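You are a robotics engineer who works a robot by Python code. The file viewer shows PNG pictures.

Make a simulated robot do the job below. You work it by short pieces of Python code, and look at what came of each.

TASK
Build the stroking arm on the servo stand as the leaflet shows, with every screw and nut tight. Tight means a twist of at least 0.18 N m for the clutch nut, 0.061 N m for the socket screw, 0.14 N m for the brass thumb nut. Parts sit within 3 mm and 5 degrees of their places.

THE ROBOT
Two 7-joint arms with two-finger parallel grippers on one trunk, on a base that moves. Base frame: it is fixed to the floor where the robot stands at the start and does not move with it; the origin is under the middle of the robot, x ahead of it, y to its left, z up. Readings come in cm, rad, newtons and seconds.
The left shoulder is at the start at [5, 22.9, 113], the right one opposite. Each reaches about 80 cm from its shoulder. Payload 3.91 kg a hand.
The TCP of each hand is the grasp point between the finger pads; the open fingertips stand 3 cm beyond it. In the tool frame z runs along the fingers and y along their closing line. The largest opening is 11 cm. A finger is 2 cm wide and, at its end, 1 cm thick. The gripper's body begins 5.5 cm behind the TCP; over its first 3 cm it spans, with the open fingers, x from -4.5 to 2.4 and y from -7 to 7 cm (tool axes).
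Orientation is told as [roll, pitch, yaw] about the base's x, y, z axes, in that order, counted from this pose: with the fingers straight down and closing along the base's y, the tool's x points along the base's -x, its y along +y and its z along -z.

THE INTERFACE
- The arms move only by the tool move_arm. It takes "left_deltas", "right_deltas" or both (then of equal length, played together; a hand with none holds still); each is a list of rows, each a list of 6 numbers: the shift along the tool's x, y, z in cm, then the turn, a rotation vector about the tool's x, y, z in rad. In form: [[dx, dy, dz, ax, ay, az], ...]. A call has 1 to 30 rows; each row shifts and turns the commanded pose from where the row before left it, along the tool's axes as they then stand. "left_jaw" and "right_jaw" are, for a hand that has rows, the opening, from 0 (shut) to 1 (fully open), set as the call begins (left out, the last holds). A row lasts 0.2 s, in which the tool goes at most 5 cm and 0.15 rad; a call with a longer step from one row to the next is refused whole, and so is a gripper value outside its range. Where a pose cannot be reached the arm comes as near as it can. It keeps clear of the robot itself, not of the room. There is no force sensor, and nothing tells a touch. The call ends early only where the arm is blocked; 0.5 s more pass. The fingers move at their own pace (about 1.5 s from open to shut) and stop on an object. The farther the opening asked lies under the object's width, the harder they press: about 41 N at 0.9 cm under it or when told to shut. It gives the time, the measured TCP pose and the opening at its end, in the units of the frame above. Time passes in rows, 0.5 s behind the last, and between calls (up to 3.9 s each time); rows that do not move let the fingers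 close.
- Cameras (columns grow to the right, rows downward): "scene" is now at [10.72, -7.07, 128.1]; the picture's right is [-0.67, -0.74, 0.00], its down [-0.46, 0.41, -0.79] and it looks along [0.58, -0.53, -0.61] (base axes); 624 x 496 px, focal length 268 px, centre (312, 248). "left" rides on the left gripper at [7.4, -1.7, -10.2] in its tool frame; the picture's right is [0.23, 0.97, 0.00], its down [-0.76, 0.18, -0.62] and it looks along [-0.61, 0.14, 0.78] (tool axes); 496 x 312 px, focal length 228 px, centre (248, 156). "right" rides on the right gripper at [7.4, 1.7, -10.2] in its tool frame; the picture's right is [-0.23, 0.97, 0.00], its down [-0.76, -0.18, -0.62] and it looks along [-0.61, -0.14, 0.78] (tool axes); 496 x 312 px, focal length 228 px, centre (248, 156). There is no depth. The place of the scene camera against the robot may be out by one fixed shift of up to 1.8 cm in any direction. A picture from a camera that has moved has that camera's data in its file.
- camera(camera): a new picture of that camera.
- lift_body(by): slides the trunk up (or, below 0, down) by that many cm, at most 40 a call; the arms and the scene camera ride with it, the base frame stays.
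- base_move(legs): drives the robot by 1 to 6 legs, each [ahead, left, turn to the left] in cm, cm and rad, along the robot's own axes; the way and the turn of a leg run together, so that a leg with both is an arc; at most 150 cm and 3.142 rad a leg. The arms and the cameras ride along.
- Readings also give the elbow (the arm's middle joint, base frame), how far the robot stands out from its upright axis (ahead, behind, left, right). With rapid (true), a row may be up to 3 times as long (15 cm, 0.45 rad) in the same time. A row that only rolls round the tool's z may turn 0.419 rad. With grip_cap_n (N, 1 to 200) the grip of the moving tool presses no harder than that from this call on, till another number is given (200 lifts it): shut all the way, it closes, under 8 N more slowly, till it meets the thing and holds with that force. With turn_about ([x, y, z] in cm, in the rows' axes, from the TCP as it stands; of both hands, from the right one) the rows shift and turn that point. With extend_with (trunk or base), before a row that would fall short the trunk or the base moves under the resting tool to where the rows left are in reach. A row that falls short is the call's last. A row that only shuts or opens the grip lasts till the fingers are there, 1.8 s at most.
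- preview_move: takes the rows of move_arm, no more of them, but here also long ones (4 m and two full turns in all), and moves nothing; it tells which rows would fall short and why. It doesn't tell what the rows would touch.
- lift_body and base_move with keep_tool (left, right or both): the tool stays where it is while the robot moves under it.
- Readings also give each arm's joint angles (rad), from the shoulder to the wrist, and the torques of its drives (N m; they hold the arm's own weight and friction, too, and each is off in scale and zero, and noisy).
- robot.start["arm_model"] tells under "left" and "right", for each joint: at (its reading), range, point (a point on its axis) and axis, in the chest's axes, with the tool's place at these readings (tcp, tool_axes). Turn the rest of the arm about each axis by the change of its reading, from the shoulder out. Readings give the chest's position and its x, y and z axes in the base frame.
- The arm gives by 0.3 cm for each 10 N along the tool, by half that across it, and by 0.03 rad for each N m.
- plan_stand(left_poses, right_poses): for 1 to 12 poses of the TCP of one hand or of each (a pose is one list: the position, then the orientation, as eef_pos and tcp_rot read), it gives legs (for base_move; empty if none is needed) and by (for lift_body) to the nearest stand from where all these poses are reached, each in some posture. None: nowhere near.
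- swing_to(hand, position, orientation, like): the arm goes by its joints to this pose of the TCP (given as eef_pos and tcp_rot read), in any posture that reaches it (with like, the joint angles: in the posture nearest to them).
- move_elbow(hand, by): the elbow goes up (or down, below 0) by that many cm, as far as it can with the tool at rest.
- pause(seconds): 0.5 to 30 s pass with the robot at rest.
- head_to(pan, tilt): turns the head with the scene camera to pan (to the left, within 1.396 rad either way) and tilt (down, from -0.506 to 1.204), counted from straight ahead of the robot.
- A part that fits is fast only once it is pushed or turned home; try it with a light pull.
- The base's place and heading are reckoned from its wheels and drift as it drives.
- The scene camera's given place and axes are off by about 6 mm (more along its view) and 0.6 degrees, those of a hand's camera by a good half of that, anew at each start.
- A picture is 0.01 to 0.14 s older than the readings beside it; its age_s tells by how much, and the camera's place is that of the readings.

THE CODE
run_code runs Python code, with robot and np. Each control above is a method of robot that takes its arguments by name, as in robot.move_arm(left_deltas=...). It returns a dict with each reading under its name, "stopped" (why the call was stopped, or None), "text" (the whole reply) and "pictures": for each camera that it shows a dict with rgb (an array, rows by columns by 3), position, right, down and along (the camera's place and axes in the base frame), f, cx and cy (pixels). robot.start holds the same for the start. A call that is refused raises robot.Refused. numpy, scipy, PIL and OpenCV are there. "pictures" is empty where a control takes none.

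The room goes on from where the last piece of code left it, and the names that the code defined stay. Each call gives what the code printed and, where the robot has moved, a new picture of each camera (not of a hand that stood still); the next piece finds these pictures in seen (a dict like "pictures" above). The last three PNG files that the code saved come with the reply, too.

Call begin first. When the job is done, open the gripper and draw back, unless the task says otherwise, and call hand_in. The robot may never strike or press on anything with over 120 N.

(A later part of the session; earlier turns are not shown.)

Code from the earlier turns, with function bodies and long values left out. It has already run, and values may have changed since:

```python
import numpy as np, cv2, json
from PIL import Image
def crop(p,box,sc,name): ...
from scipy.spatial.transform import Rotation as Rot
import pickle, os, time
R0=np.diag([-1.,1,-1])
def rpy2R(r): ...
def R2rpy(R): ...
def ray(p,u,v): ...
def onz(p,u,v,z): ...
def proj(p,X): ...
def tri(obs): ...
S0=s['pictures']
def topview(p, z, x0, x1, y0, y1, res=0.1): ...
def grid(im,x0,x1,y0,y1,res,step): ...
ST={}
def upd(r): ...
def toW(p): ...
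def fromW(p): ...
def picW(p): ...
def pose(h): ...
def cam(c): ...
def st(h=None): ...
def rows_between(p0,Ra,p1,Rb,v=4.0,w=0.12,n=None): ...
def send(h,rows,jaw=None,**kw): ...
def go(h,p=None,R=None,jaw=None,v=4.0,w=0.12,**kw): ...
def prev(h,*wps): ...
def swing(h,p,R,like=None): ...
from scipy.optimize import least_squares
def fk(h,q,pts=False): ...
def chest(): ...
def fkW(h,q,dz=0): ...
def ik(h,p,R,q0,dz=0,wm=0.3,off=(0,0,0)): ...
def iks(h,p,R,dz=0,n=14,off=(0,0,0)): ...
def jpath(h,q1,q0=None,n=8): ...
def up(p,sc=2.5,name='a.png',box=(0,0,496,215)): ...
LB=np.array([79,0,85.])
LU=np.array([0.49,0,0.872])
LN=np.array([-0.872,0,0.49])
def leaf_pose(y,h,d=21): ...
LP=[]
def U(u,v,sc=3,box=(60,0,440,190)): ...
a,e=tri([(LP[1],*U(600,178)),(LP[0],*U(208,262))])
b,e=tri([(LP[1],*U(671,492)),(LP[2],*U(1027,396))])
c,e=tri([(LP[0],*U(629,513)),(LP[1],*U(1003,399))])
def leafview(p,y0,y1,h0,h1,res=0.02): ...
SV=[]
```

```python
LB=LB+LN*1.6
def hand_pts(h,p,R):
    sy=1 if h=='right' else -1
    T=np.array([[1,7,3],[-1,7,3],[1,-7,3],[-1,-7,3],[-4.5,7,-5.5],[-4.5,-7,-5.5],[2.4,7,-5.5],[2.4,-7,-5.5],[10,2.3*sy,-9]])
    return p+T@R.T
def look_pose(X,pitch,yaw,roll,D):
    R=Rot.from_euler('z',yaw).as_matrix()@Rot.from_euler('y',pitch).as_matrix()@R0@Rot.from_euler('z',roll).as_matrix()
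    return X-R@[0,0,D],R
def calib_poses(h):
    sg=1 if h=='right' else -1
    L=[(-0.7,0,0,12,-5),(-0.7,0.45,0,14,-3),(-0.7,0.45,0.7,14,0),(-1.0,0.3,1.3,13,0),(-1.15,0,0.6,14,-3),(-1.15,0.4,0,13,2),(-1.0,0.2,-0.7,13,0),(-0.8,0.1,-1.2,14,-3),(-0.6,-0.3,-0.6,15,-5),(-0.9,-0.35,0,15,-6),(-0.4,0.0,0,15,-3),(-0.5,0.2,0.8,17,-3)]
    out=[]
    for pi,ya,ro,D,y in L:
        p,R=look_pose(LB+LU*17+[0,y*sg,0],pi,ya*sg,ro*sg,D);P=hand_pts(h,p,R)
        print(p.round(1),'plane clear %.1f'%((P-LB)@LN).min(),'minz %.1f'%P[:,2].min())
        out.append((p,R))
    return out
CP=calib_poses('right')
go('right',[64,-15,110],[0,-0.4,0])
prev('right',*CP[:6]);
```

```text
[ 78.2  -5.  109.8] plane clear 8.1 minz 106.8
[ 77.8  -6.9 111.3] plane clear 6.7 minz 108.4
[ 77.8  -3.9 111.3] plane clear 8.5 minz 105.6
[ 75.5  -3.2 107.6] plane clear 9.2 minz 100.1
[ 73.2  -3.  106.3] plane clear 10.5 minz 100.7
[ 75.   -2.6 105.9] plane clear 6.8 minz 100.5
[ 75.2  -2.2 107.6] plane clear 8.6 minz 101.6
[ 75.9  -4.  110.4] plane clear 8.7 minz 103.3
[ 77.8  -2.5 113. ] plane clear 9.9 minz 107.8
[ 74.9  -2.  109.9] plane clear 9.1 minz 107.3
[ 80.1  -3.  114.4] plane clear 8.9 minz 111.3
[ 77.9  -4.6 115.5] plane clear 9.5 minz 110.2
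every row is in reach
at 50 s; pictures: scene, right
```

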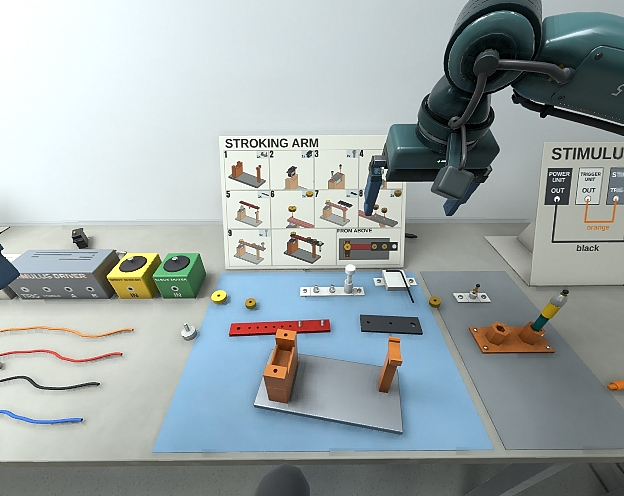

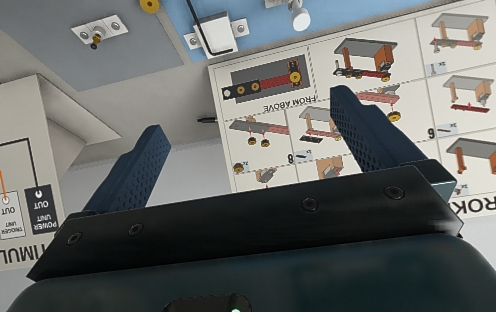

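```python
def okprev(h,p,R):
    p0,Ra=pose(h)
    if np.ndim(R)==1: R=rpy2R(R)
    rows=rows_between(p0,Ra,np.array(p,float),R,n=1)
    t=robot.preview_move(**{h+'_deltas':[[float(x) for x in q] for q in rows]})['text']
    return 'every row is in reach' in t,t
def settle(t=0.6): return upd(robot.pause(seconds=t))
CR=[]
for p,R in CP:
    ok,t=okprev('right',p,R)
    if not ok: print('skip',t[:120]);continue
    go('right',p,R,v=3);a=pose('right')[0];settle();b=pose('right')[0];c=cam('right');CR.append(c)
    print((a-p).round(2),(b-p).round(2),c['R'].T@(c['position']-c['tcp']),c['R'].T@c['along'],toW(ST['chest position']))
Image.fromarray(np.vstack([np.hstack([c['rgb'] for c in (CR+CR)[i:i+3]]) for i in range(0,12,3)])).save('a.png')
```

```text
[ 0.12  0.02 -0.24] [ 0.11  0.03 -0.23] [  7.374   1.636 -10.114] [-0.606 -0.142  0.782] [ 16.521   0.044 113.04 ]
[ 0.06 -0.06  0.1 ] [ 0.04 -0.05  0.11] [  7.364   1.484 -10.295] [-0.607 -0.143  0.782] [ 16.521   0.044 113.04 ]
[ 0.03 -0.02  0.05] [ 0.02 -0.01  0.04] [  7.393   1.527 -10.182] [-0.606 -0.142  0.783] [ 16.521   0.044 113.04 ]
[-0.18 -0.16  0.1 ] [-0.17 -0.15  0.08] [  7.249   1.693 -10.124] [-0.607 -0.143  0.782] [ 16.549  -0.021 112.88 ]
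[ 0.13  0.08 -0.02] [ 0.16  0.08 -0.14] [  7.422   1.705 -10.274] [-0.608 -0.143  0.781] [ 16.549  -0.021 112.88 ]
[-0.13 -0.    0.02] [-0.14  0.01  0.02] [  7.395   1.73  -10.088] [-0.605 -0.143  0.783] [ 16.549  -0.021 112.88 ]
[0.09 0.16 0.11] [0.11 0.15 0.12] [  7.512   1.555 -10.275] [-0.609 -0.141  0.781] [ 16.62   -0.011 112.89 ]
[-0.06 -0.06  0.06] [-0.05 -0.06  0.01] [  7.489   1.848 -10.258] [-0.607 -0.14   0.782] [ 16.709   0.003 112.93 ]
[ 0.04 -0.01 -0.08] [ 0.03 -0.04 -0.05] [  7.47    1.671 -10.195] [-0.606 -0.14   0.783] [ 16.709   0.003 112.93 ]
[-0.01  0.24 -0.09] [ 0.    0.24 -0.06] [  7.357   1.344 -10.054] [-0.606 -0.142  0.783] [ 16.709   0.003 112.94 ]
[ 0.01 -0.18 -0.01] [ 0.03 -0.19 -0.04] [  7.424   1.616 -10.262] [-0.607 -0.143  0.782] [ 16.709   0.003 112.94 ]
[ 0.   -0.02 -0.18] [ 0.01 -0.02 -0.18] [  7.337   1.572 -10.409] [-0.606 -0.141  0.782] [ 16.69   -0.002 112.94 ]
at 78 s; pictures: scene, right, a.png
```

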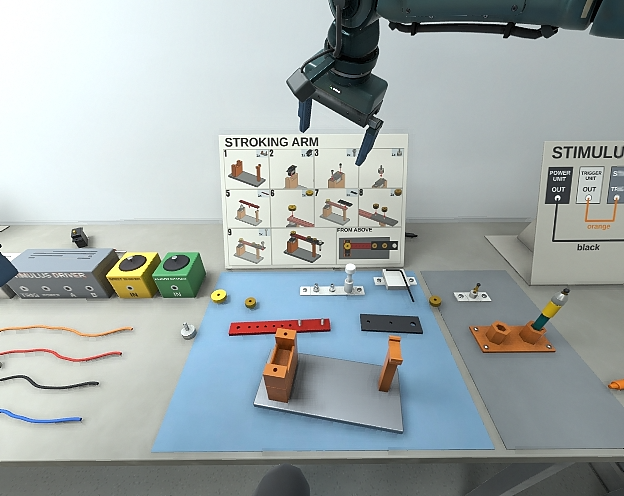

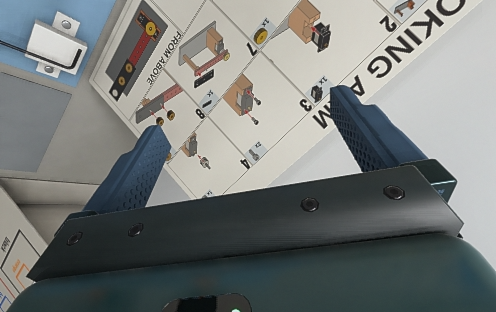

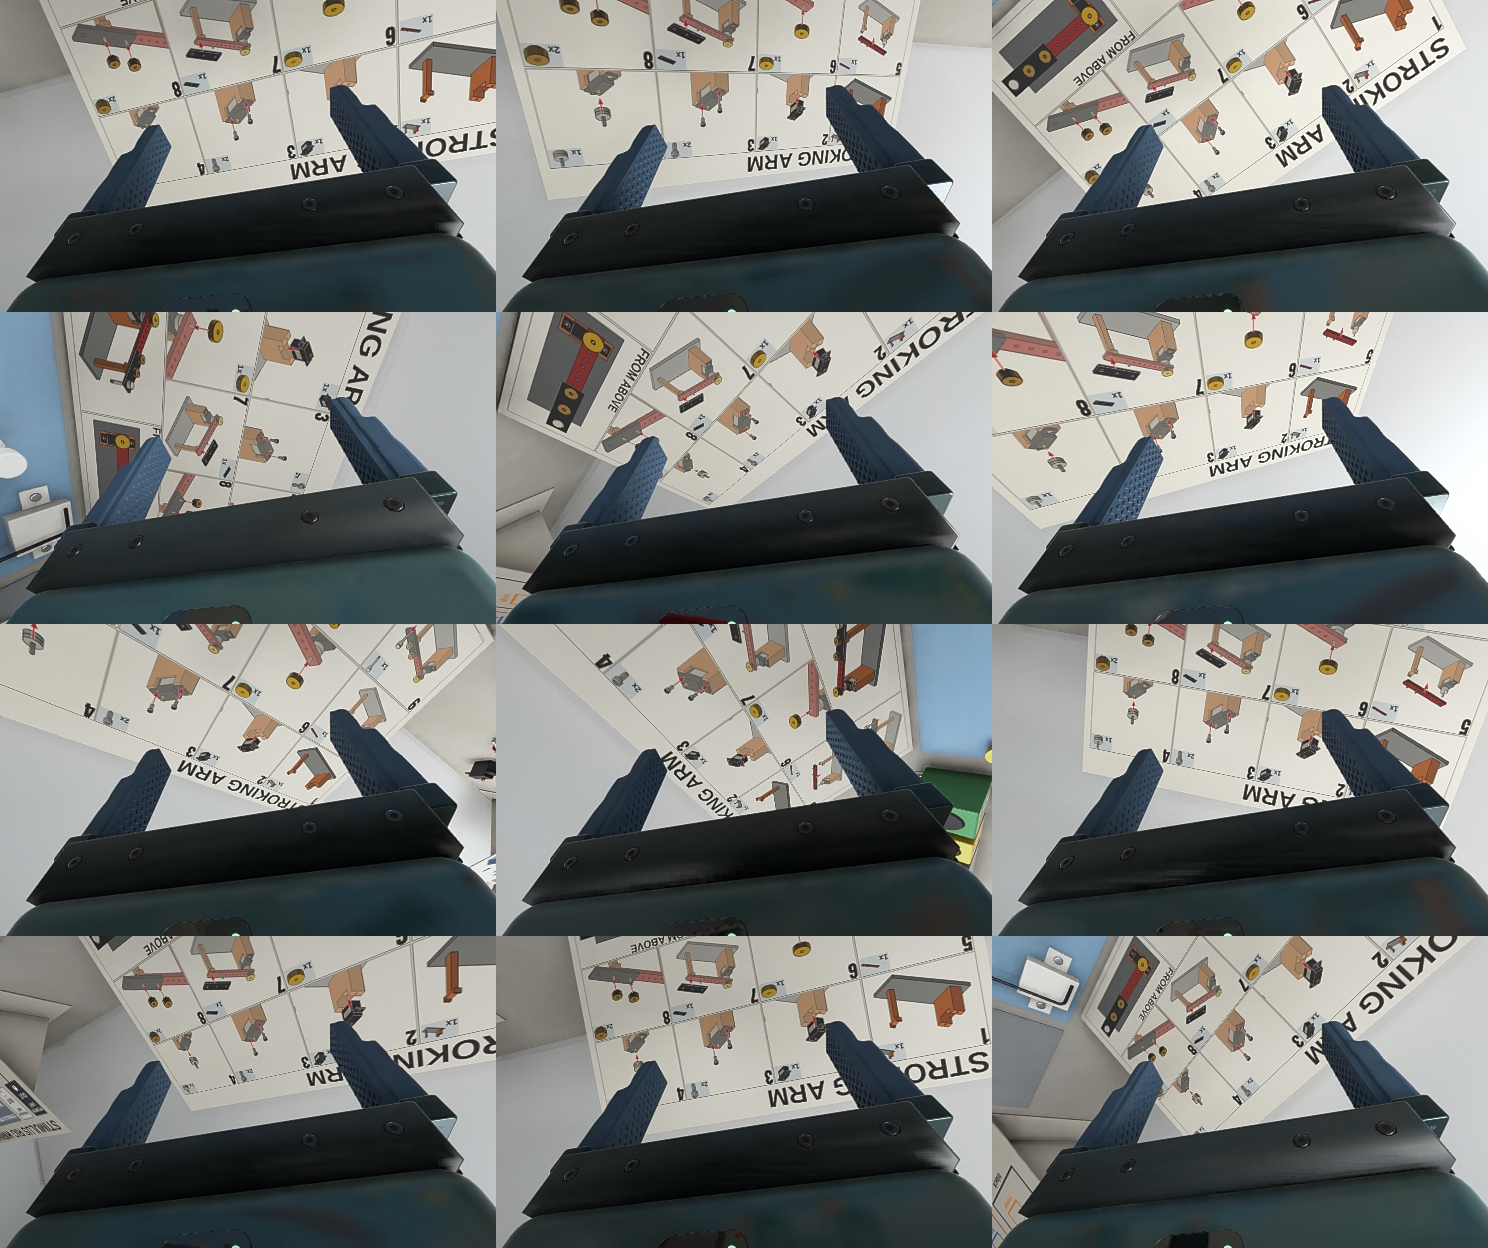

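```python
def gmask(h):
    m=np.full((312,496),255,np.uint8)
    if h=='right': poly=[(0,312),(20,272),(62,212),(80,203),(115,152),(135,135),(150,120),(163,120),(176,145),(158,200),(355,160),(326,120),(326,82),(350,80),(385,103),(428,155),(460,172),(470,235),(496,250),(496,312)]
    else: poly=[(0,312),(0,170),(35,158),(100,100),(138,78),(160,80),(161,120),(120,178),(355,205),(325,150),(335,120),(355,120),(390,155),(432,218),(455,225),(496,285),(496,312)]
    cv2.fillPoly(m,[np.array(poly)],0); return m
def Rc(p): return np.stack([p['right'],p['down'],p['along']],1)
def orth(M):
    u,_,vt=np.linalg.svd(M);return u@vt
LY=np.array([0,1.,0]);res=0.06
ys=np.arange(24,-25,-res);hs=np.arange(32,-1,-res);Hh,Yy=np.meshgrid(hs,ys,indexing='ij')
LGRID=LB+Hh[...,None]*LU+Yy[...,None]*LY
def warp(p,h):
    uv=proj(p,LGRID).astype(np.float32)
    g=cv2.cvtColor(p['rgb'],cv2.COLOR_RGB2GRAY)
    return cv2.remap(g,uv[...,0],uv[...,1],cv2.INTER_CUBIC),cv2.remap(gmask(h),uv[...,0],uv[...,1],cv2.INTER_NEAREST)
def subpix(r,x,y):
    f=lambda a,b,c:0.5*(a-c)/(a-2*b+c)
    return x+f(r[y,x-1],r[y,x],r[y,x+1]),y+f(r[y-1,x],r[y,x],r[y+1,x])
def tracks(pics,refs,hp=18,sr=25):
    W=[warp(p,p['cam']) for p in pics];W=[(cv2.GaussianBlur(a,(0,0),1.5),m) for a,m in W]
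    obs=[];k=0;taken=np.full(Hh.shape,255,np.uint8);P0=[]
    inside=((Hh>2)&(Hh<29)&(Yy>-21)&(Yy<19)).astype(np.uint8)*255
    for ri in refs:
        g,m=W[ri];mm=cv2.erode(m,np.ones((2*hp+3,2*hp+3)))&taken&inside
        F=cv2.goodFeaturesToTrack(g,60,0.05,25,mask=mm,blockSize=15)
        if F is None: continue
        for x,y in F[:,0].astype(int):
            cv2.circle(taken,(int(x),int(y)),25,0,-1);T=g[y-hp:y+hp+1,x-hp:x+hp+1];o=[]
            for i,(g2,m2) in enumerate(W):
                if min(x,y)<hp+sr: continue
                S=g2[y-hp-sr:y+hp+sr+1,x-hp-sr:x+hp+sr+1]
                r=cv2.matchTemplate(S,T,cv2.TM_CCOEFF_NORMED);_,mx,_,(a,b)=cv2.minMaxLoc(r)
                if mx<0.9 or min(a,b)<1 or a>=r.shape[1]-1 or b>=r.shape[0]-1: continue
                X,Y=x+a-sr,y+b-sr
                if m2[Y-hp:Y+hp+1,X-hp:X+hp+1].min()==0: continue
                a,b=subpix(r,a,b);X,Y=x+a-sr,y+b-sr
                o.append((i,k,*proj(pics[i],LB+(hs[0]-Y*res)*LU+(ys[0]-X*res)*LY)))
            if len(o)>=4: obs+=o;k+=1;P0.append([hs[y],ys[x]])
    return np.array(obs),np.array(P0)
pics=CR+LP
for p in pics: p['cam']='right'
obs,P0=tracks(pics,[10,8,2,12,13,14,15,16,17,18,19]);print(obs.shape,P0.shape,np.bincount(obs[:,0].astype(int)))
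from scipy.sparse import lil_matrix
def ba(pics,obs,P0,sp=0.1,sa=0.002):
    n=len(pics);I=obs[:,0].astype(int);K=obs[:,1].astype(int)
    Cp=np.array([p['position'] for p in pics]);Cr=np.array([orth(Rc(p)) for p in pics]);hi=np.array([p['cam']=='left' for p in pics]).astype(int)
    def un(x): return x[:12].reshape(2,6),x[12:15],x[15:18],x[18:18+6*n].reshape(n,6),x[18+6*n:].reshape(-1,2)
    def f(x):
        he,pl,it,dv,P=un(x)
        X=LB+P[:,:1]*LU+P[:,1:]*LY+(pl[0]+pl[1]*(P[:,:1]-15)+pl[2]*P[:,1:])*LN
        C=Cp+np.einsum('nij,nj->ni',Cr,he[hi,:3])+dv[:,:3]
        R=Rot.from_rotvec(dv[:,3:]).as_matrix()@Cr@Rot.from_rotvec(he[hi,3:]).as_matrix()
        d=np.einsum('nji,nj->ni',R[I],X[K]-C[I])
        uv=d[:,:2]/d[:,2:]*(227.9+it[0])+[248+it[1],156+it[2]]
        return np.r_[((uv-obs[:,2:])/0.15).ravel(),(dv[:,:3]/sp).ravel(),(dv[:,3:]/sa).ravel(),he.ravel()*0.1,it[0]/0.01,(it[1:]+0.5)/0.01]
    x0=np.r_[np.zeros(18+6*n),P0.ravel()]
    r=least_squares(f,x0,loss='soft_l1',x_scale='jac',max_nfev=25)
    he,pl,it,dv,P=un(r.x);e=r.fun[:2*len(obs)]*0.15
    print('he',he.round(4),'plane',pl,'intr',it,'px rms',np.sqrt((e**2).mean()),np.median(abs(e)))
    return he,pl,dv,P
t=time.time();he,pl,dv,P=ba(pics,obs,P0);print(time.time()-t);print(dv.round(4))
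```

```text
(973, 4) (114, 2) [55 54 62 43 64 58 46 45 53 55 66 64 20 35 40 46 45 36 35 28 23]
he [[ 0.013 -0.015 -0.007 -0.    -0.001 -0.   ]
 [-0.     0.    -0.     0.     0.     0.   ]] plane [ 0.026 -0.013  0.008] intr [-0.001 -0.432 -0.548] px rms 0.621083529259493 0.03547657047568009
4.125967025756836
[[-0.063  0.018  0.081 -0.     0.     0.   ]
 [-0.176  0.117 -0.114  0.     0.001 -0.001]
 [-0.004 -0.055  0.084 -0.001 -0.    -0.001]
 [-0.039 -0.125  0.101  0.    -0.    -0.003]
 [-0.066 -0.078  0.026 -0.001  0.001 -0.002]
 [-0.22  -0.135 -0.001  0.    -0.     0.   ]
 [-0.254  0.005 -0.337  0.001  0.002  0.   ]
 [-0.229 -0.166 -0.258  0.002  0.002 -0.001]
 [ 0.003 -0.003 -0.118  0.     0.001  0.001]
 [ 0.026  0.074 -0.024 -0.001  0.001  0.   ]
 [ 0.073  0.001 -0.093 -0.001 -0.    -0.001]
 [ 0.153 -0.055  0.029 -0.001 -0.001 -0.001]
 [-0.089 -0.034 -0.091  0.001  0.003 -0.   ]
 [-0.167  0.03  -0.045  0.001  0.001 -0.001]
 [-0.01   0.067  0.012  0.001  0.001 -0.001]
 [ 0.037  0.09  -0.146 -0.    -0.    -0.001]
 [-0.072  0.059 -0.009 -0.     0.001  0.   ]
 [-0.071 -0.059 -0.092 -0.     0.002  0.001]
 [ 0.08  -0.069 -0.053 -0.001 -0.    -0.   ]
 [-0.04   0.089 -0.008 -0.001  0.001 -0.001]
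 [-0.031  0.077 -0.088 -0.     0.001 -0.002]]
at 78 s; pictures: none, as the robot has not moved
```

```python
def ba(pics,obs,P0,sp=0.1,sa=0.002,sf=0.01):
    n=len(pics)
    Cp=np.array([p['position'] for p in pics]);Cr=np.array([orth(Rc(p)) for p in pics]);hi=np.array([p['cam']=='left' for p in pics]).astype(int)
    def un(x): return x[:12].reshape(2,6),x[12:15],x[15:18],x[18:18+6*n].reshape(n,6),x[18+6*n:].reshape(-1,2)
    def f(x,obs,sg):
        I=obs[:,0].astype(int);K=obs[:,1].astype(int)
        he,pl,it,dv,P=un(x)
        X=LB+P[:,:1]*LU+P[:,1:]*LY+(pl[0]+pl[1]*(P[:,:1]-15)+pl[2]*P[:,1:])*LN
        C=Cp+np.einsum('nij,nj->ni',Cr,he[hi,:3])+dv[:,:3]
        R=Rot.from_rotvec(dv[:,3:]).as_matrix()@Cr@Rot.from_rotvec(he[hi,3:]).as_matrix()
        d=np.einsum('nji,nj->ni',R[I],X[K]-C[I])
        uv=d[:,:2]/d[:,2:]*(227.9+it[0])+[248+it[1],156+it[2]]
        return np.r_[((uv-obs[:,2:])/sg).ravel(),(dv[:,:3]/sp).ravel(),(dv[:,3:]/sa).ravel(),he.ravel()*0.1,it[0]/sf,(it[1:]+0.5)/sf,(P-P0).ravel()*0.01]
    x=np.r_[np.zeros(18+6*n),P0.ravel()]
    for sg,th in((1,1.5),(0.3,0.5),(0.1,0.3),(0.1,9)):
        for _ in range(3):
            r0=f(x,obs,sg);J=np.stack([(f(x+1e-6*np.eye(1,len(x),i)[0],obs,sg)-r0)/1e-6 for i in range(len(x))],1)
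            x=x-np.linalg.lstsq(J,r0,rcond=None)[0]
        e=f(x,obs,sg)[:2*len(obs)].reshape(-1,2)*sg
        obs=obs[np.linalg.norm(e,axis=1)<th]
    he,pl,it,dv,P=un(x);sd=np.sqrt(np.diag(np.linalg.inv(J.T@J)))
    print('he',he.round(4),'sd',sd[:12].round(4),'plane',pl,'intr',it,'px rms',np.sqrt((e**2).mean()),len(obs))
    return he,pl,dv,P
he,pl,dv,P=ba(pics,obs,P0);print((dv*[1,1,1,1000,1000,1000]).round(2))
for i,c in enumerate(pics):
    dt=c['tcp']+c['R']@[7.4,1.66,-10.2]-c['position']
    print(i,dt.round(2),dv[i,:3].round(2))
he,pl,dv,P=ba(pics,obs,P0,sf=10)
```

```text
he [[ 0.312  0.071 -0.073 -0.001 -0.001 -0.   ]
 [ 0.    -0.    -0.     0.     0.     0.   ]] sd [ 0.049  0.07   0.099  0.001  0.001  0.001 10.    10.    10.    10.    10.    10.   ] plane [ 0.146 -0.012  0.008] intr [-0.001 -0.5   -0.499] px rms 0.06130108300650688 944
[[-0.02 -0.    0.15 -0.26  0.76  0.97]
 [-0.03  0.15 -0.08 -0.05 -0.52 -0.05]
 [-0.   -0.    0.04 -0.79 -0.06  0.57]
 [-0.07  0.06 -0.    1.7  -0.77 -0.35]
 [-0.02 -0.04 -0.   -0.23  0.89  0.04]
 [ 0.   -0.11  0.08 -0.07 -0.54  0.99]
 [-0.01  0.04 -0.11  0.3   1.55 -0.  ]
 [ 0.04 -0.05 -0.    1.69 -0.19 -0.79]
 [ 0.05 -0.05  0.    0.07 -0.43  1.01]
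 [-0.01  0.05  0.02 -0.88 -0.03  0.32]
 [ 0.04 -0.02 -0.05 -0.65 -0.42 -0.22]
 [ 0.03  0.02 -0.01 -0.2  -0.54  0.51]
 [-0.08 -0.04 -0.05  0.65  1.81  0.47]
 [-0.16  0.   -0.02  0.64 -0.62 -0.93]
 [ 0.02  0.01  0.06  0.44  1.39 -1.19]
 [ 0.09  0.04 -0.09 -0.31 -0.35 -0.91]
 [-0.04  0.03  0.05 -0.13 -0.3   0.54]
 [-0.04 -0.07 -0.05 -0.28 -0.12  1.71]
 [ 0.12 -0.09  0.   -1.08 -1.91  0.18]
 [ 0.02  0.05  0.07 -0.71  0.13 -0.58]
 [ 0.05  0.01 -0.01 -0.    0.81 -1.84]]
0 [-0.08  0.02  0.05] [-0.02 -0.    0.15]
1 [-0.05  0.17 -0.1 ] [-0.03  0.15 -0.08]
2 [-0.    0.12  0.07] [-0.   -0.    0.04]
3 [-0.14  0.1  -0.02] [-0.07  0.06 -0.  ]
4 [ 0.06 -0.05 -0.04] [-0.02 -0.04 -0.  ]
5 [-0.07 -0.1   0.04] [ 0.   -0.11  0.08]
6 [ 0.04  0.16 -0.03] [-0.01  0.04 -0.11]
7 [0.18 0.03 0.11] [ 0.04 -0.05 -0.  ]
8 [0.06 0.01 0.04] [ 0.05 -0.05  0.  ]
9 [-0.02  0.34  0.06] [-0.01  0.05  0.02]
10 [ 0.05  0.04 -0.05] [ 0.04 -0.02 -0.05]
11 [ 0.09  0.13 -0.17] [ 0.03  0.02 -0.01]
12 [-0.16  0.04 -0.01] [-0.08 -0.04 -0.05]
13 [-0.24  0.19 -0.08] [-0.16  0.   -0.02]
14 [-0.02 -0.02  0.11] [0.02 0.01 0.06]
15 [ 0.09  0.01 -0.17] [ 0.09  0.04 -0.09]
16 [0.05 0.25 0.07] [-0.04  0.03  0.05]
17 [ 0.02 -0.02 -0.02] [-0.04 -0.07 -0.05]
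18 [ 0.11 -0.04  0.01] [ 0.12 -0.09  0.  ]
19 [-0.05  0.01  0.11] [0.02 0.05 0.07]
20 [ 0.02 -0.02  0.05] [ 0.05  0.01 -0.01]
he [[ 0.312  0.08  -0.065 -0.001 -0.001 -0.001]
 [-0.     0.    -0.     0.    -0.    -0.   ]] sd [ 0.05   0.071  0.103  0.001  0.001  0.001 10.    10.    10.    10.    10.    10.   ] plane [ 0.147 -0.012  0.008] intr [-0.141 -0.5   -0.446] px rms 0.061188843818441155 944
at 78 s; pictures: none, as the robot has not moved
```

```python
go('right',[66,-15,114],[0,-0.4,0]);go('right',[55,-36,114],[0,-0.2,0])
go('left',[62,20,114],[0,-0.5,0])
CL=[]
for p,R in calib_poses('left'):
    ok,t=okprev('left',p,R)
    if not ok: print('skip',t[:120]);continue
    go('left',p,R,v=3);settle();CL.append(cam('left'))
st()
Image.fromarray(np.vstack([np.hstack([np.where(gmask('left')[...,None]>0,c['rgb'],c['rgb']//2+60) for c in (CL+CL)[i:i+3]]) for i in range(0,12,3)])).save('a.png')
pics=CR+LP+CL
obs,P0=tracks(pics,[10,8,2,12,13,14,15,16,17,18,19]);print(obs.shape,P0.shape,np.bincount(obs[:,0].astype(int)))
he,pl,dv,P=ba(pics,obs,P0,sp=0.06,sa=0.001);print((dv[21:]*[1,1,1,1000,1000,1000]).round(2))
```

```text
[ 78.2   5.  109.8] plane clear 8.1 minz 106.8
[ 77.8   6.9 111.3] plane clear 6.7 minz 108.4
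[ 77.8   3.9 111.3] plane clear 8.5 minz 105.6
[ 75.5   3.2 107.6] plane clear 9.2 minz 100.1
[ 73.2   3.  106.3] plane clear 10.5 minz 100.7
[ 75.    2.6 105.9] plane clear 6.8 minz 100.5
[ 75.2   2.2 107.6] plane clear 8.6 minz 101.6
[ 75.9   4.  110.4] plane clear 8.7 minz 103.3
[ 77.8   2.5 113. ] plane clear 9.9 minz 107.8
[ 74.9   2.  109.9] plane clear 9.1 minz 107.3
[ 80.1   3.  114.4] plane clear 8.9 minz 111.3
[ 77.9   4.6 115.5] plane clear 9.5 minz 110.2
left pos [ 77.94   4.51 115.32] rpy [-0.368 -0.339  0.658] gap 11.0 q [2.178, 0.19, -1.984, 1.122, 1.923, -1.204, 1.461] elb [ 47.  27. 130.]
right pos [ 54.98 -35.8  114.1 ] rpy [ 0.003 -0.201 -0.005] gap 10.99 q [2.606, 1.264, -2.096, 1.939, -1.251, 1.747, -2.498] elb [ 28. -52. 122.]
t 110.6 chest [ 16.55   0.06 113.11]
(1644, 4) (127, 2) [55 55 64 44 64 59 50 46 54 55 68 64 20 37 40 49 45 36 36 35 30 44 59 47 41 52 54 65 62 58 54 57 45]
he [[ 0.368  0.146 -0.148 -0.001 -0.001 -0.   ]
 [-0.182 -0.126  1.039 -0.003 -0.001  0.004]] sd [0.023 0.032 0.048 0.    0.001 0.001 0.025 0.035 0.049 0.001 0.001 0.001] plane [ 0.217 -0.012  0.008] intr [-0.001 -0.5   -0.499] px rms 0.07837379811798977 1579
[[-0.08 -0.03 -0.08 -0.1   0.63  0.05]
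 [ 0.09  0.05  0.03  1.08 -1.11  0.  ]
 [ 0.06  0.05 -0.04  0.22  0.26 -1.38]
 [-0.02  0.01 -0.13 -0.16  0.21  0.57]
 [-0.03 -0.06 -0.06  0.02 -0.72 -0.3 ]
 [-0.06 -0.05 -0.07  0.11 -0.05 -0.62]
 [ 0.03 -0.06  0.03 -0.87 -0.21 -1.43]
 [-0.08 -0.1   0.02 -0.08  0.37 -1.01]
 [ 0.01  0.02 -0.04  0.75  0.79  0.72]
 [-0.02 -0.1   0.05 -0.52  0.06  0.82]
 [ 0.01  0.03  0.06 -0.32 -0.09  1.17]
 [ 0.02  0.   -0.01 -0.02  0.92  0.5 ]]
at 111 s; pictures: scene, right, left, a.png
```

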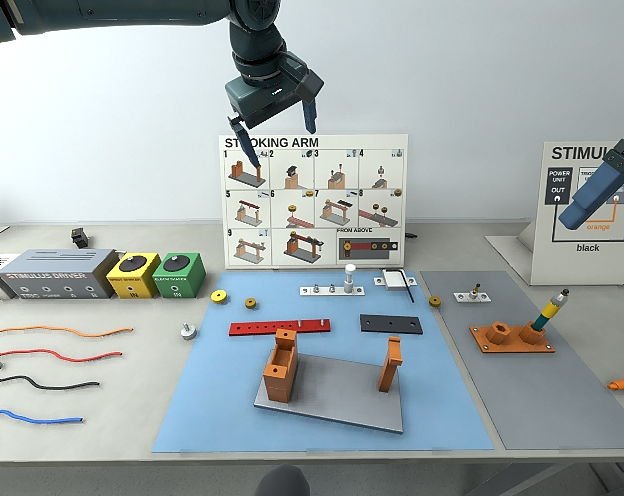

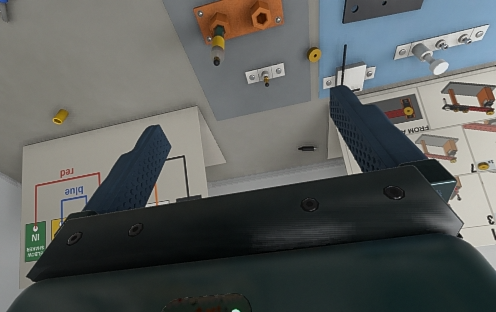

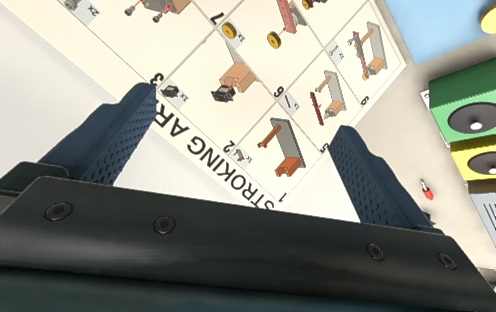

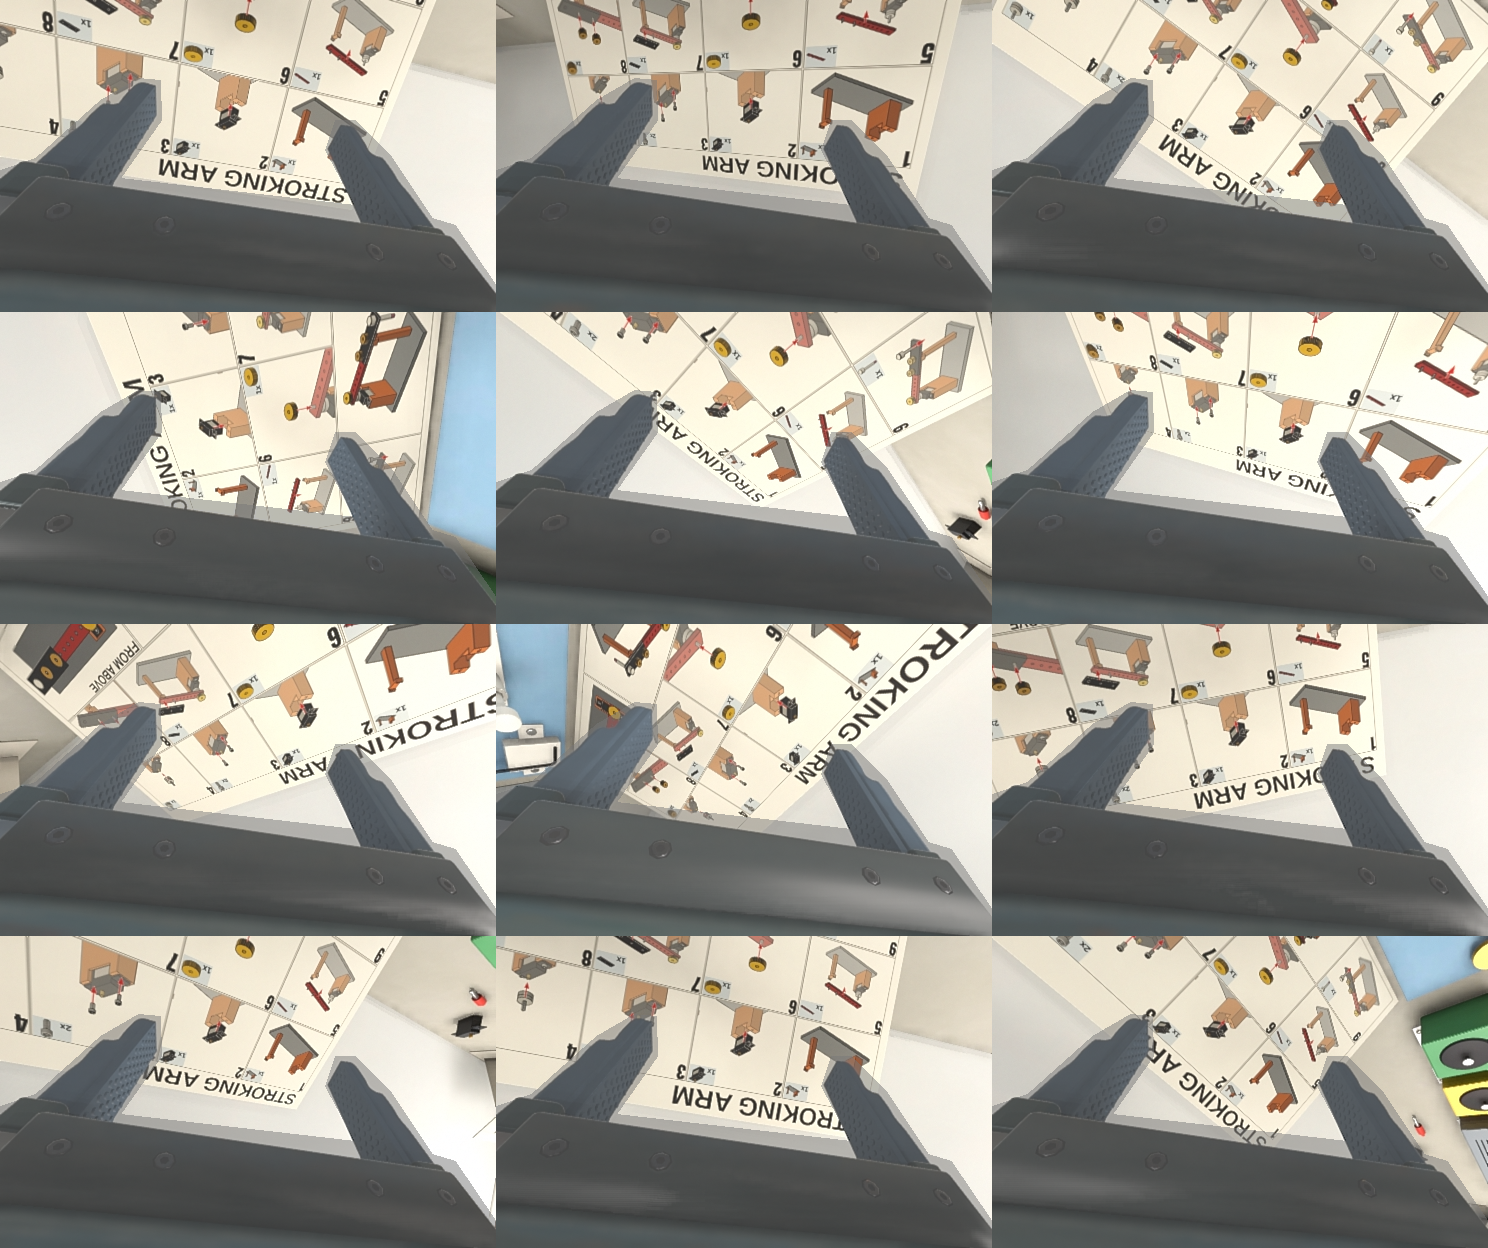

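```python
HE={'right':he[0].copy(),'left':he[1].copy()};NOM={};CT={}
for h,L in(('right',CR+LP+SV),('left',CL)):
    t=np.mean([c['R'].T@(c['position']-c['tcp']) for c in L],0);Rm=orth(np.mean([c['R'].T@Rc(c) for c in L],0))
    print(h,t,Rm.T)
tn=np.array([7.38,1.72,-10.22])
Rr=np.array([[-0.2277,0.9737,0],[-0.7617,-0.1781,-0.6229],[-0.6065,-0.1418,0.7823]]).T
print(np.array(S0['right']['right'])@R0,np.array(S0['right']['down'])@R0,np.array(S0['right']['along'])@R0)
M=np.diag([1,-1,1.])
NOM['right']=(tn,orth(Rr));NOM['left']=(M@tn,orth(M@Rr@np.diag([-1,1,1])))
def setCT():
    for h in NOM:
        t,Rm=NOM[h];CT[h]=(t+Rm@HE[h][:3],Rm@Rot.from_rotvec(HE[h][3:]).as_matrix())
setCT();print(CT)
def mkcam(h,p,R,base=None):
    q=dict(base) if base else {}
    t,Rm=CT[h];Rm=R@Rm
    q.update(position=p+R@t,right=Rm[:,0],down=Rm[:,1],along=Rm[:,2],f=227.9,cx=247.5,cy=155.5,tcp=p,R=R,cam=h);return q
def fix(p):
    h=p['cam']
    if h=='scene' or p.get('fixed'): return p
    t,Rm=NOM[h];R2=orth(Rc(p))@Rm.T;p2=p['position']-R2@t
    q=mkcam(h,0.6*p2+0.4*p['tcp'],orth(0.8*R2+0.2*p['R']),p);q['fixed']=True;q['raw']=(p2,R2);return q
cam0=cam
def cam(c): return fix(cam0(c))
def toolcam(p): return mkcam(p['cam'],np.zeros(3),np.eye(3),p)
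def zoom(p,c,half,sc,name=None,pts=(),lines=(),rot=True,gain=1,ticks=True):
    # enlarged crop about pixel c with source-pixel ticks; hand pictures are turned upright
    hw,hh=(half,half) if np.isscalar(half) else half
    sg=-1 if (rot and p['cam']!='scene') else 1
    W,Hh_=int(2*hw*sc),int(2*hh*sc)
    A=np.array([[sg*sc,0,W/2-sg*sc*c[0]],[0,sg*sc,Hh_/2-sg*sc*c[1]]],float)
    src=p['rgb'] if gain==1 else (255*(p['rgb']/255.)**(1/gain)).astype(np.uint8)
    im=cv2.warpAffine(src,A,(W,Hh_),flags=cv2.INTER_CUBIC)
    T=lambda uv:tuple(int(round(x*16)) for x in A@[uv[0],uv[1],1])
    for L in lines:
        uv=proj(p,np.array(L,float))
        for a,b in zip(uv[:-1],uv[1:]): cv2.line(im,T(a),T(b),(0,255,0),1,cv2.LINE_AA,4)
    for X in pts:
        uv=proj(p,X) if len(X)==3 else X
        cv2.circle(im,T(uv),40,(255,0,255),-1,cv2.LINE_AA,4)
    if ticks:
        stp=5 if sc>=10 else 10 if sc>=4 else 20
        for u in range(int((c[0]-hw)//stp*stp),int(c[0]+hw)+1,stp):
            x=int(A[0,0]*u+A[0,2]);cv2.line(im,(x,0),(x,8),(255,255,0),1);cv2.putText(im,str(u),(x-12,20),0,0.38,(255,255,0),1,cv2.LINE_AA)
        for v in range(int((c[1]-hh)//stp*stp),int(c[1]+hh)+1,stp):
            y=int(A[1,1]*v+A[1,2]);cv2.line(im,(0,y),(8,y),(255,255,0),1);cv2.putText(im,str(v),(10,y+4),0,0.38,(255,255,0),1,cv2.LINE_AA)
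    if name: Image.fromarray(im).save(name)
    return im
def save(ims,name='a.png',cols=None):
    cols=cols or len(ims);h_=max(i.shape[0] for i in ims);w_=max(i.shape[1] for i in ims)
    ims=[np.pad(i,((0,h_-i.shape[0]+2),(0,w_-i.shape[1]+2),(0,0))) for i in ims]
    while len(ims)%cols: ims.append(ims[0]*0)
    Image.fromarray(np.vstack([np.hstack(ims[i:i+cols]) for i in range(0,len(ims),cols)])).save(name)
def finger_lines(g):
    return [[[1,s_*g/2,-4],[1,s_*g/2,3],[-1,s_*g/2,3],[-1,s_*g/2,-4]] for s_ in(1,-1)]+[[[1,s_*g/2,3],[1,s_*(g/2+1),3],[1,s_*(g/2+1),0]] for s_ in(1,-1)]
ims=[]
for p in(CR[9],CL[6]):
    t=toolcam(p)
    for s_ in(1,-1): ims.append(zoom(t,proj(t,[0,s_*5.7,1]),40,8,lines=finger_lines(11),gain=1.6))
save(ims,cols=2)
```

```text
right [  7.383   1.603 -10.199] [[-0.227  0.974 -0.   ]
 [-0.762 -0.178 -0.623]
 [-0.607 -0.141  0.782]]
left [  7.404  -1.729 -10.321] [[ 0.228  0.974 -0.   ]
 [-0.762  0.179 -0.623]
 [-0.606  0.142  0.783]]
[-0.228  0.974  0.   ] [-0.762 -0.178 -0.623] [-0.607 -0.142  0.782]
{'right': (array([  7.274,   2.074, -10.427]), array([[-0.228, -0.761, -0.607],
       [ 0.974, -0.178, -0.143],
       [ 0.001, -0.624,  0.781]])), 'left': (array([ 6.804, -1.773, -9.328]), array([[ 0.224, -0.761, -0.609],
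       [ 0.975,  0.174,  0.141],
       [-0.002, -0.626,  0.78 ]]))}
at 111 s; pictures: a.png
```

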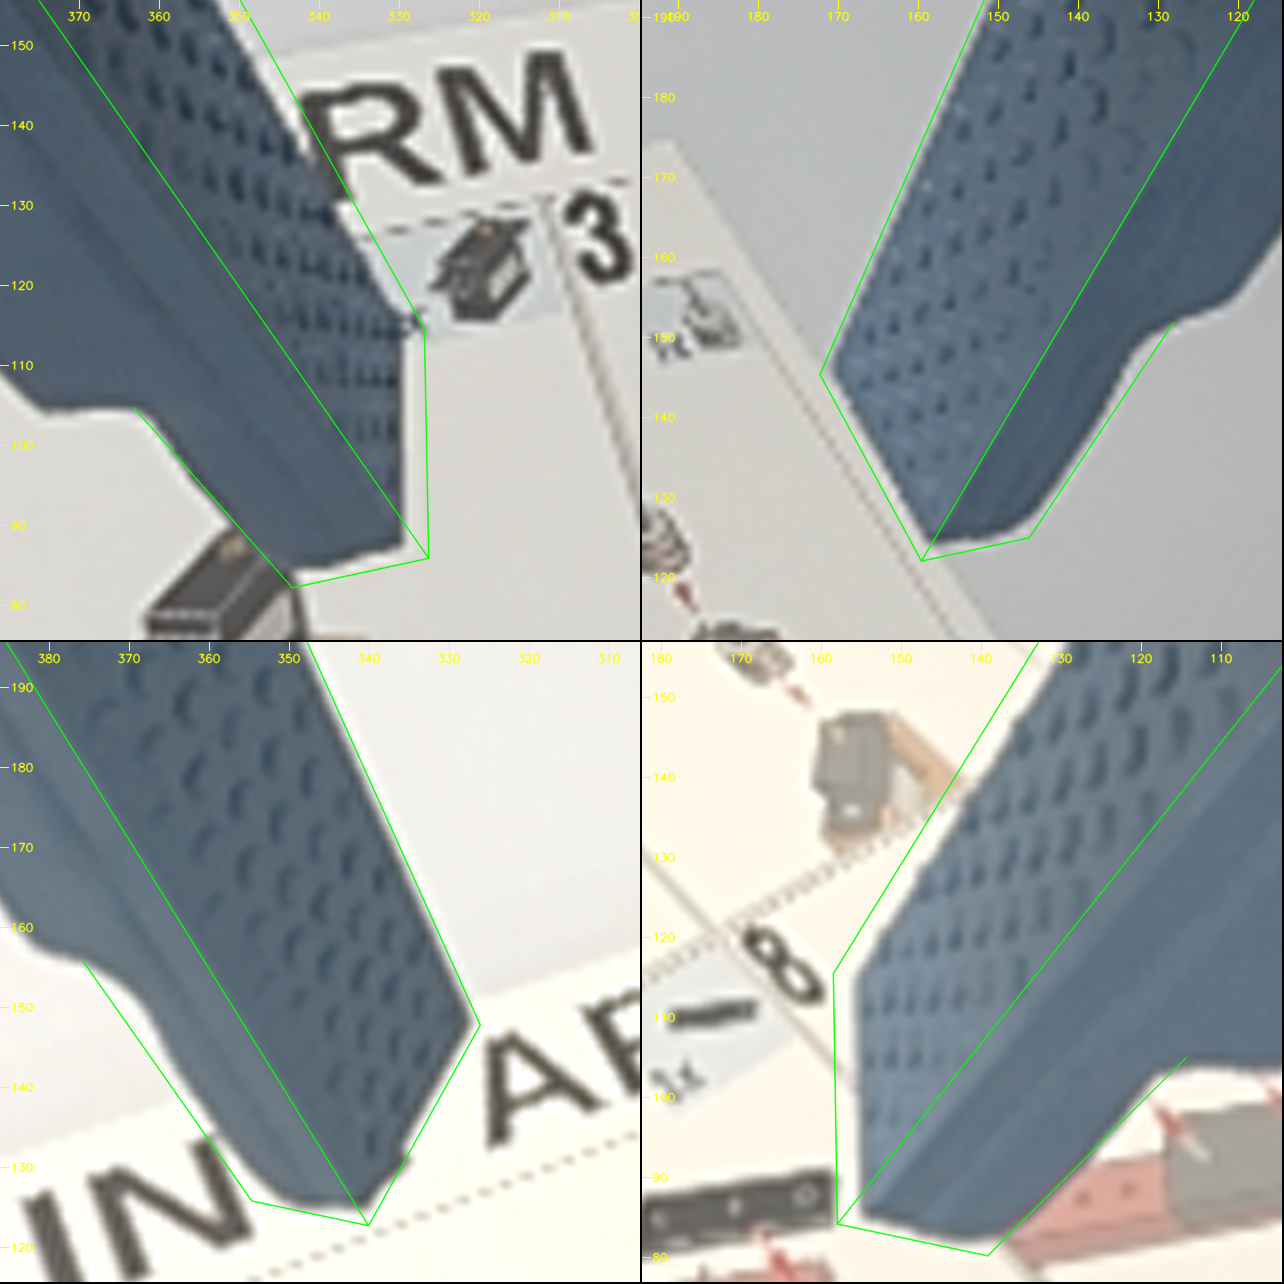

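```python
FT={'right':[((1,1),(329.6,87.5)),((-1,1),(329.3,116)),((1,-1),(158.3,124)),((-1,-1),(170.8,146))],
    'left':[((1,1),(340.5,125.3)),((-1,1),(327,147.5)),((1,-1),(154.8,85.3)),((-1,-1),(155.5,114))]}
for h in FT:
    t=mkcam(h,np.zeros(3),np.eye(3))
    f=lambda x:np.concatenate([proj(t,[x[0]+a*x[1],x[2]+b*5.5,x[3]])-uv for (a,b),uv in FT[h]])
    r=least_squares(f,[0,1,0,3]);print(h,'x0,halfw,y0,tipz',r.x,r.fun)
# repeatability
def leaf_pnp(p):
    o,Pp=None,None
    g,m=warp(p,p['cam']);g=cv2.GaussianBlur(g,(0,0),1.5);return g,m
def shift_between(a,b):
    ga=cv2.cvtColor(a['rgb'],cv2.COLOR_RGB2GRAY).astype(np.float32);gb=cv2.cvtColor(b['rgb'],cv2.COLOR_RGB2GRAY).astype(np.float32)
    Wm=np.eye(2,3,dtype=np.float32)
    cc,Wm=cv2.findTransformECC(ga[5:150,175:320],gb[5:150,175:320],Wm,cv2.MOTION_TRANSLATION,(3,50,1e-6));return Wm[:,2]
ref=cam('left')
for d in ([0,1,0],[0,-1,0],[-1,0,0],[0,0,-1],[0,3,0],[0,-3,0]):
    send('left',[d+[0,0,0]]);send('left',[[-x for x in d]+[0,0,0]]);c=cam('left');print(d,shift_between(ref,c),pose('left')[0])
for i in range(4):
    send('left',[[0,0.03,0,0,0,0]]);c=cam('left');print('small',shift_between(ref,c),pose('left')[0],ST['left_joint angles'],ST['left_joint torques'])
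```

```text
right x0,halfw,y0,tipz [0.105 0.952 0.065 2.613] [-0.367 -0.131  0.239 -0.651  0.095  0.116  0.074  0.753]
left x0,halfw,y0,tipz [ 0.118  0.892 -0.099  2.726] [-0.288 -0.63   0.456 -0.037 -0.076  0.372 -0.048  0.237]
[0, 1, 0] [-0.055  0.602] [ 77.744   4.496 115.42 ]
[0, -1, 0] [ 0.058 -0.15 ] [ 77.841   4.408 115.51 ]
[-1, 0, 0] [ 0.527 -0.081] [ 77.747   4.559 115.48 ]
[0, 0, -1] [1.035 0.702] [ 77.936   4.404 115.38 ]
[0, 3, 0] [0.553 1.05 ] [ 77.851   4.37  115.42 ]
[0, -3, 0] [1.361 0.628] [ 78.037   4.338 115.3  ]
small [1.423 1.204] [ 78.039   4.329 115.3  ] [2.176, 0.183, -1.983, 1.112, 1.925, -1.206, 1.457] [20.6, 2.35, 3.7, -4.39, -0.15, 0.29, -0.01]
small [0.481 0.219] [ 78.007   4.558 115.38 ] [2.176, 0.187, -1.983, 1.114, 1.925, -1.206, 1.456] [21.42, 2.39, 3.28, -4.06, -0.25, 0.42, 0.02]
small [-0.175  0.6  ] [ 77.839   4.377 115.45 ] [2.178, 0.19, -1.983, 1.121, 1.923, -1.206, 1.459] [21.65, 2.26, 3.5, -4.35, -0.25, 0.47, 0.02]
small [-0.069  0.453] [ 77.849   4.38  115.46 ] [2.178, 0.19, -1.983, 1.121, 1.923, -1.206, 1.459] [21.32, 1.97, 3.65, -4.44, -0.08, 0.35, 0.02]
at 120 s; pictures: scene
```

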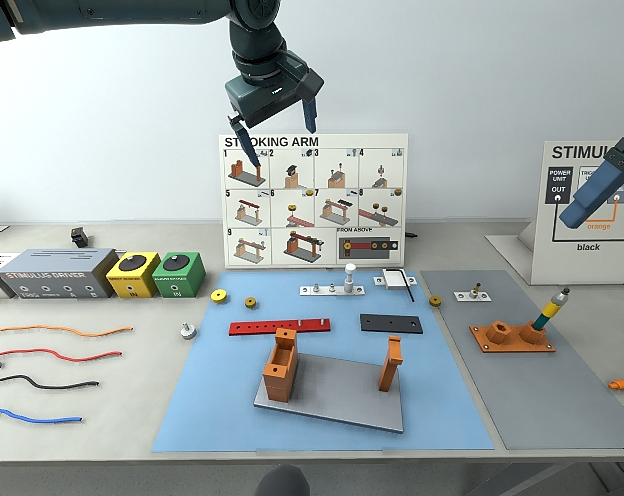

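```python
go('left',[64,18,115],[0,-0.4,0]);go('left',[55,36,113],[0,-0.1,0])
go('right',[54,-15,110],[0,0,0])
TV=[]
for p,r_ in (([52,5,101],[0,0,0]),([56,4,102],[0,0.3,0]),([53,2,101],[0,0,1.0]),([53,8,101],[0,0,-1.2]),([50,-10,102],[0,0,0]),([51,-8,102],[0,0,-1.0])):
    ok,t=okprev('right',p,r_)
    if not ok: print('skip',p,t[:150]);continue
    go('right',p,r_,v=3);TV.append(cam('right'))
save([zoom(c,(250,85),(130,85),2.8) for c in TV],cols=2)
```

```text
go: off by [-0.15  0.14 -0.29] 0.006
at 140 s; pictures: scene, right, left, a.png
```

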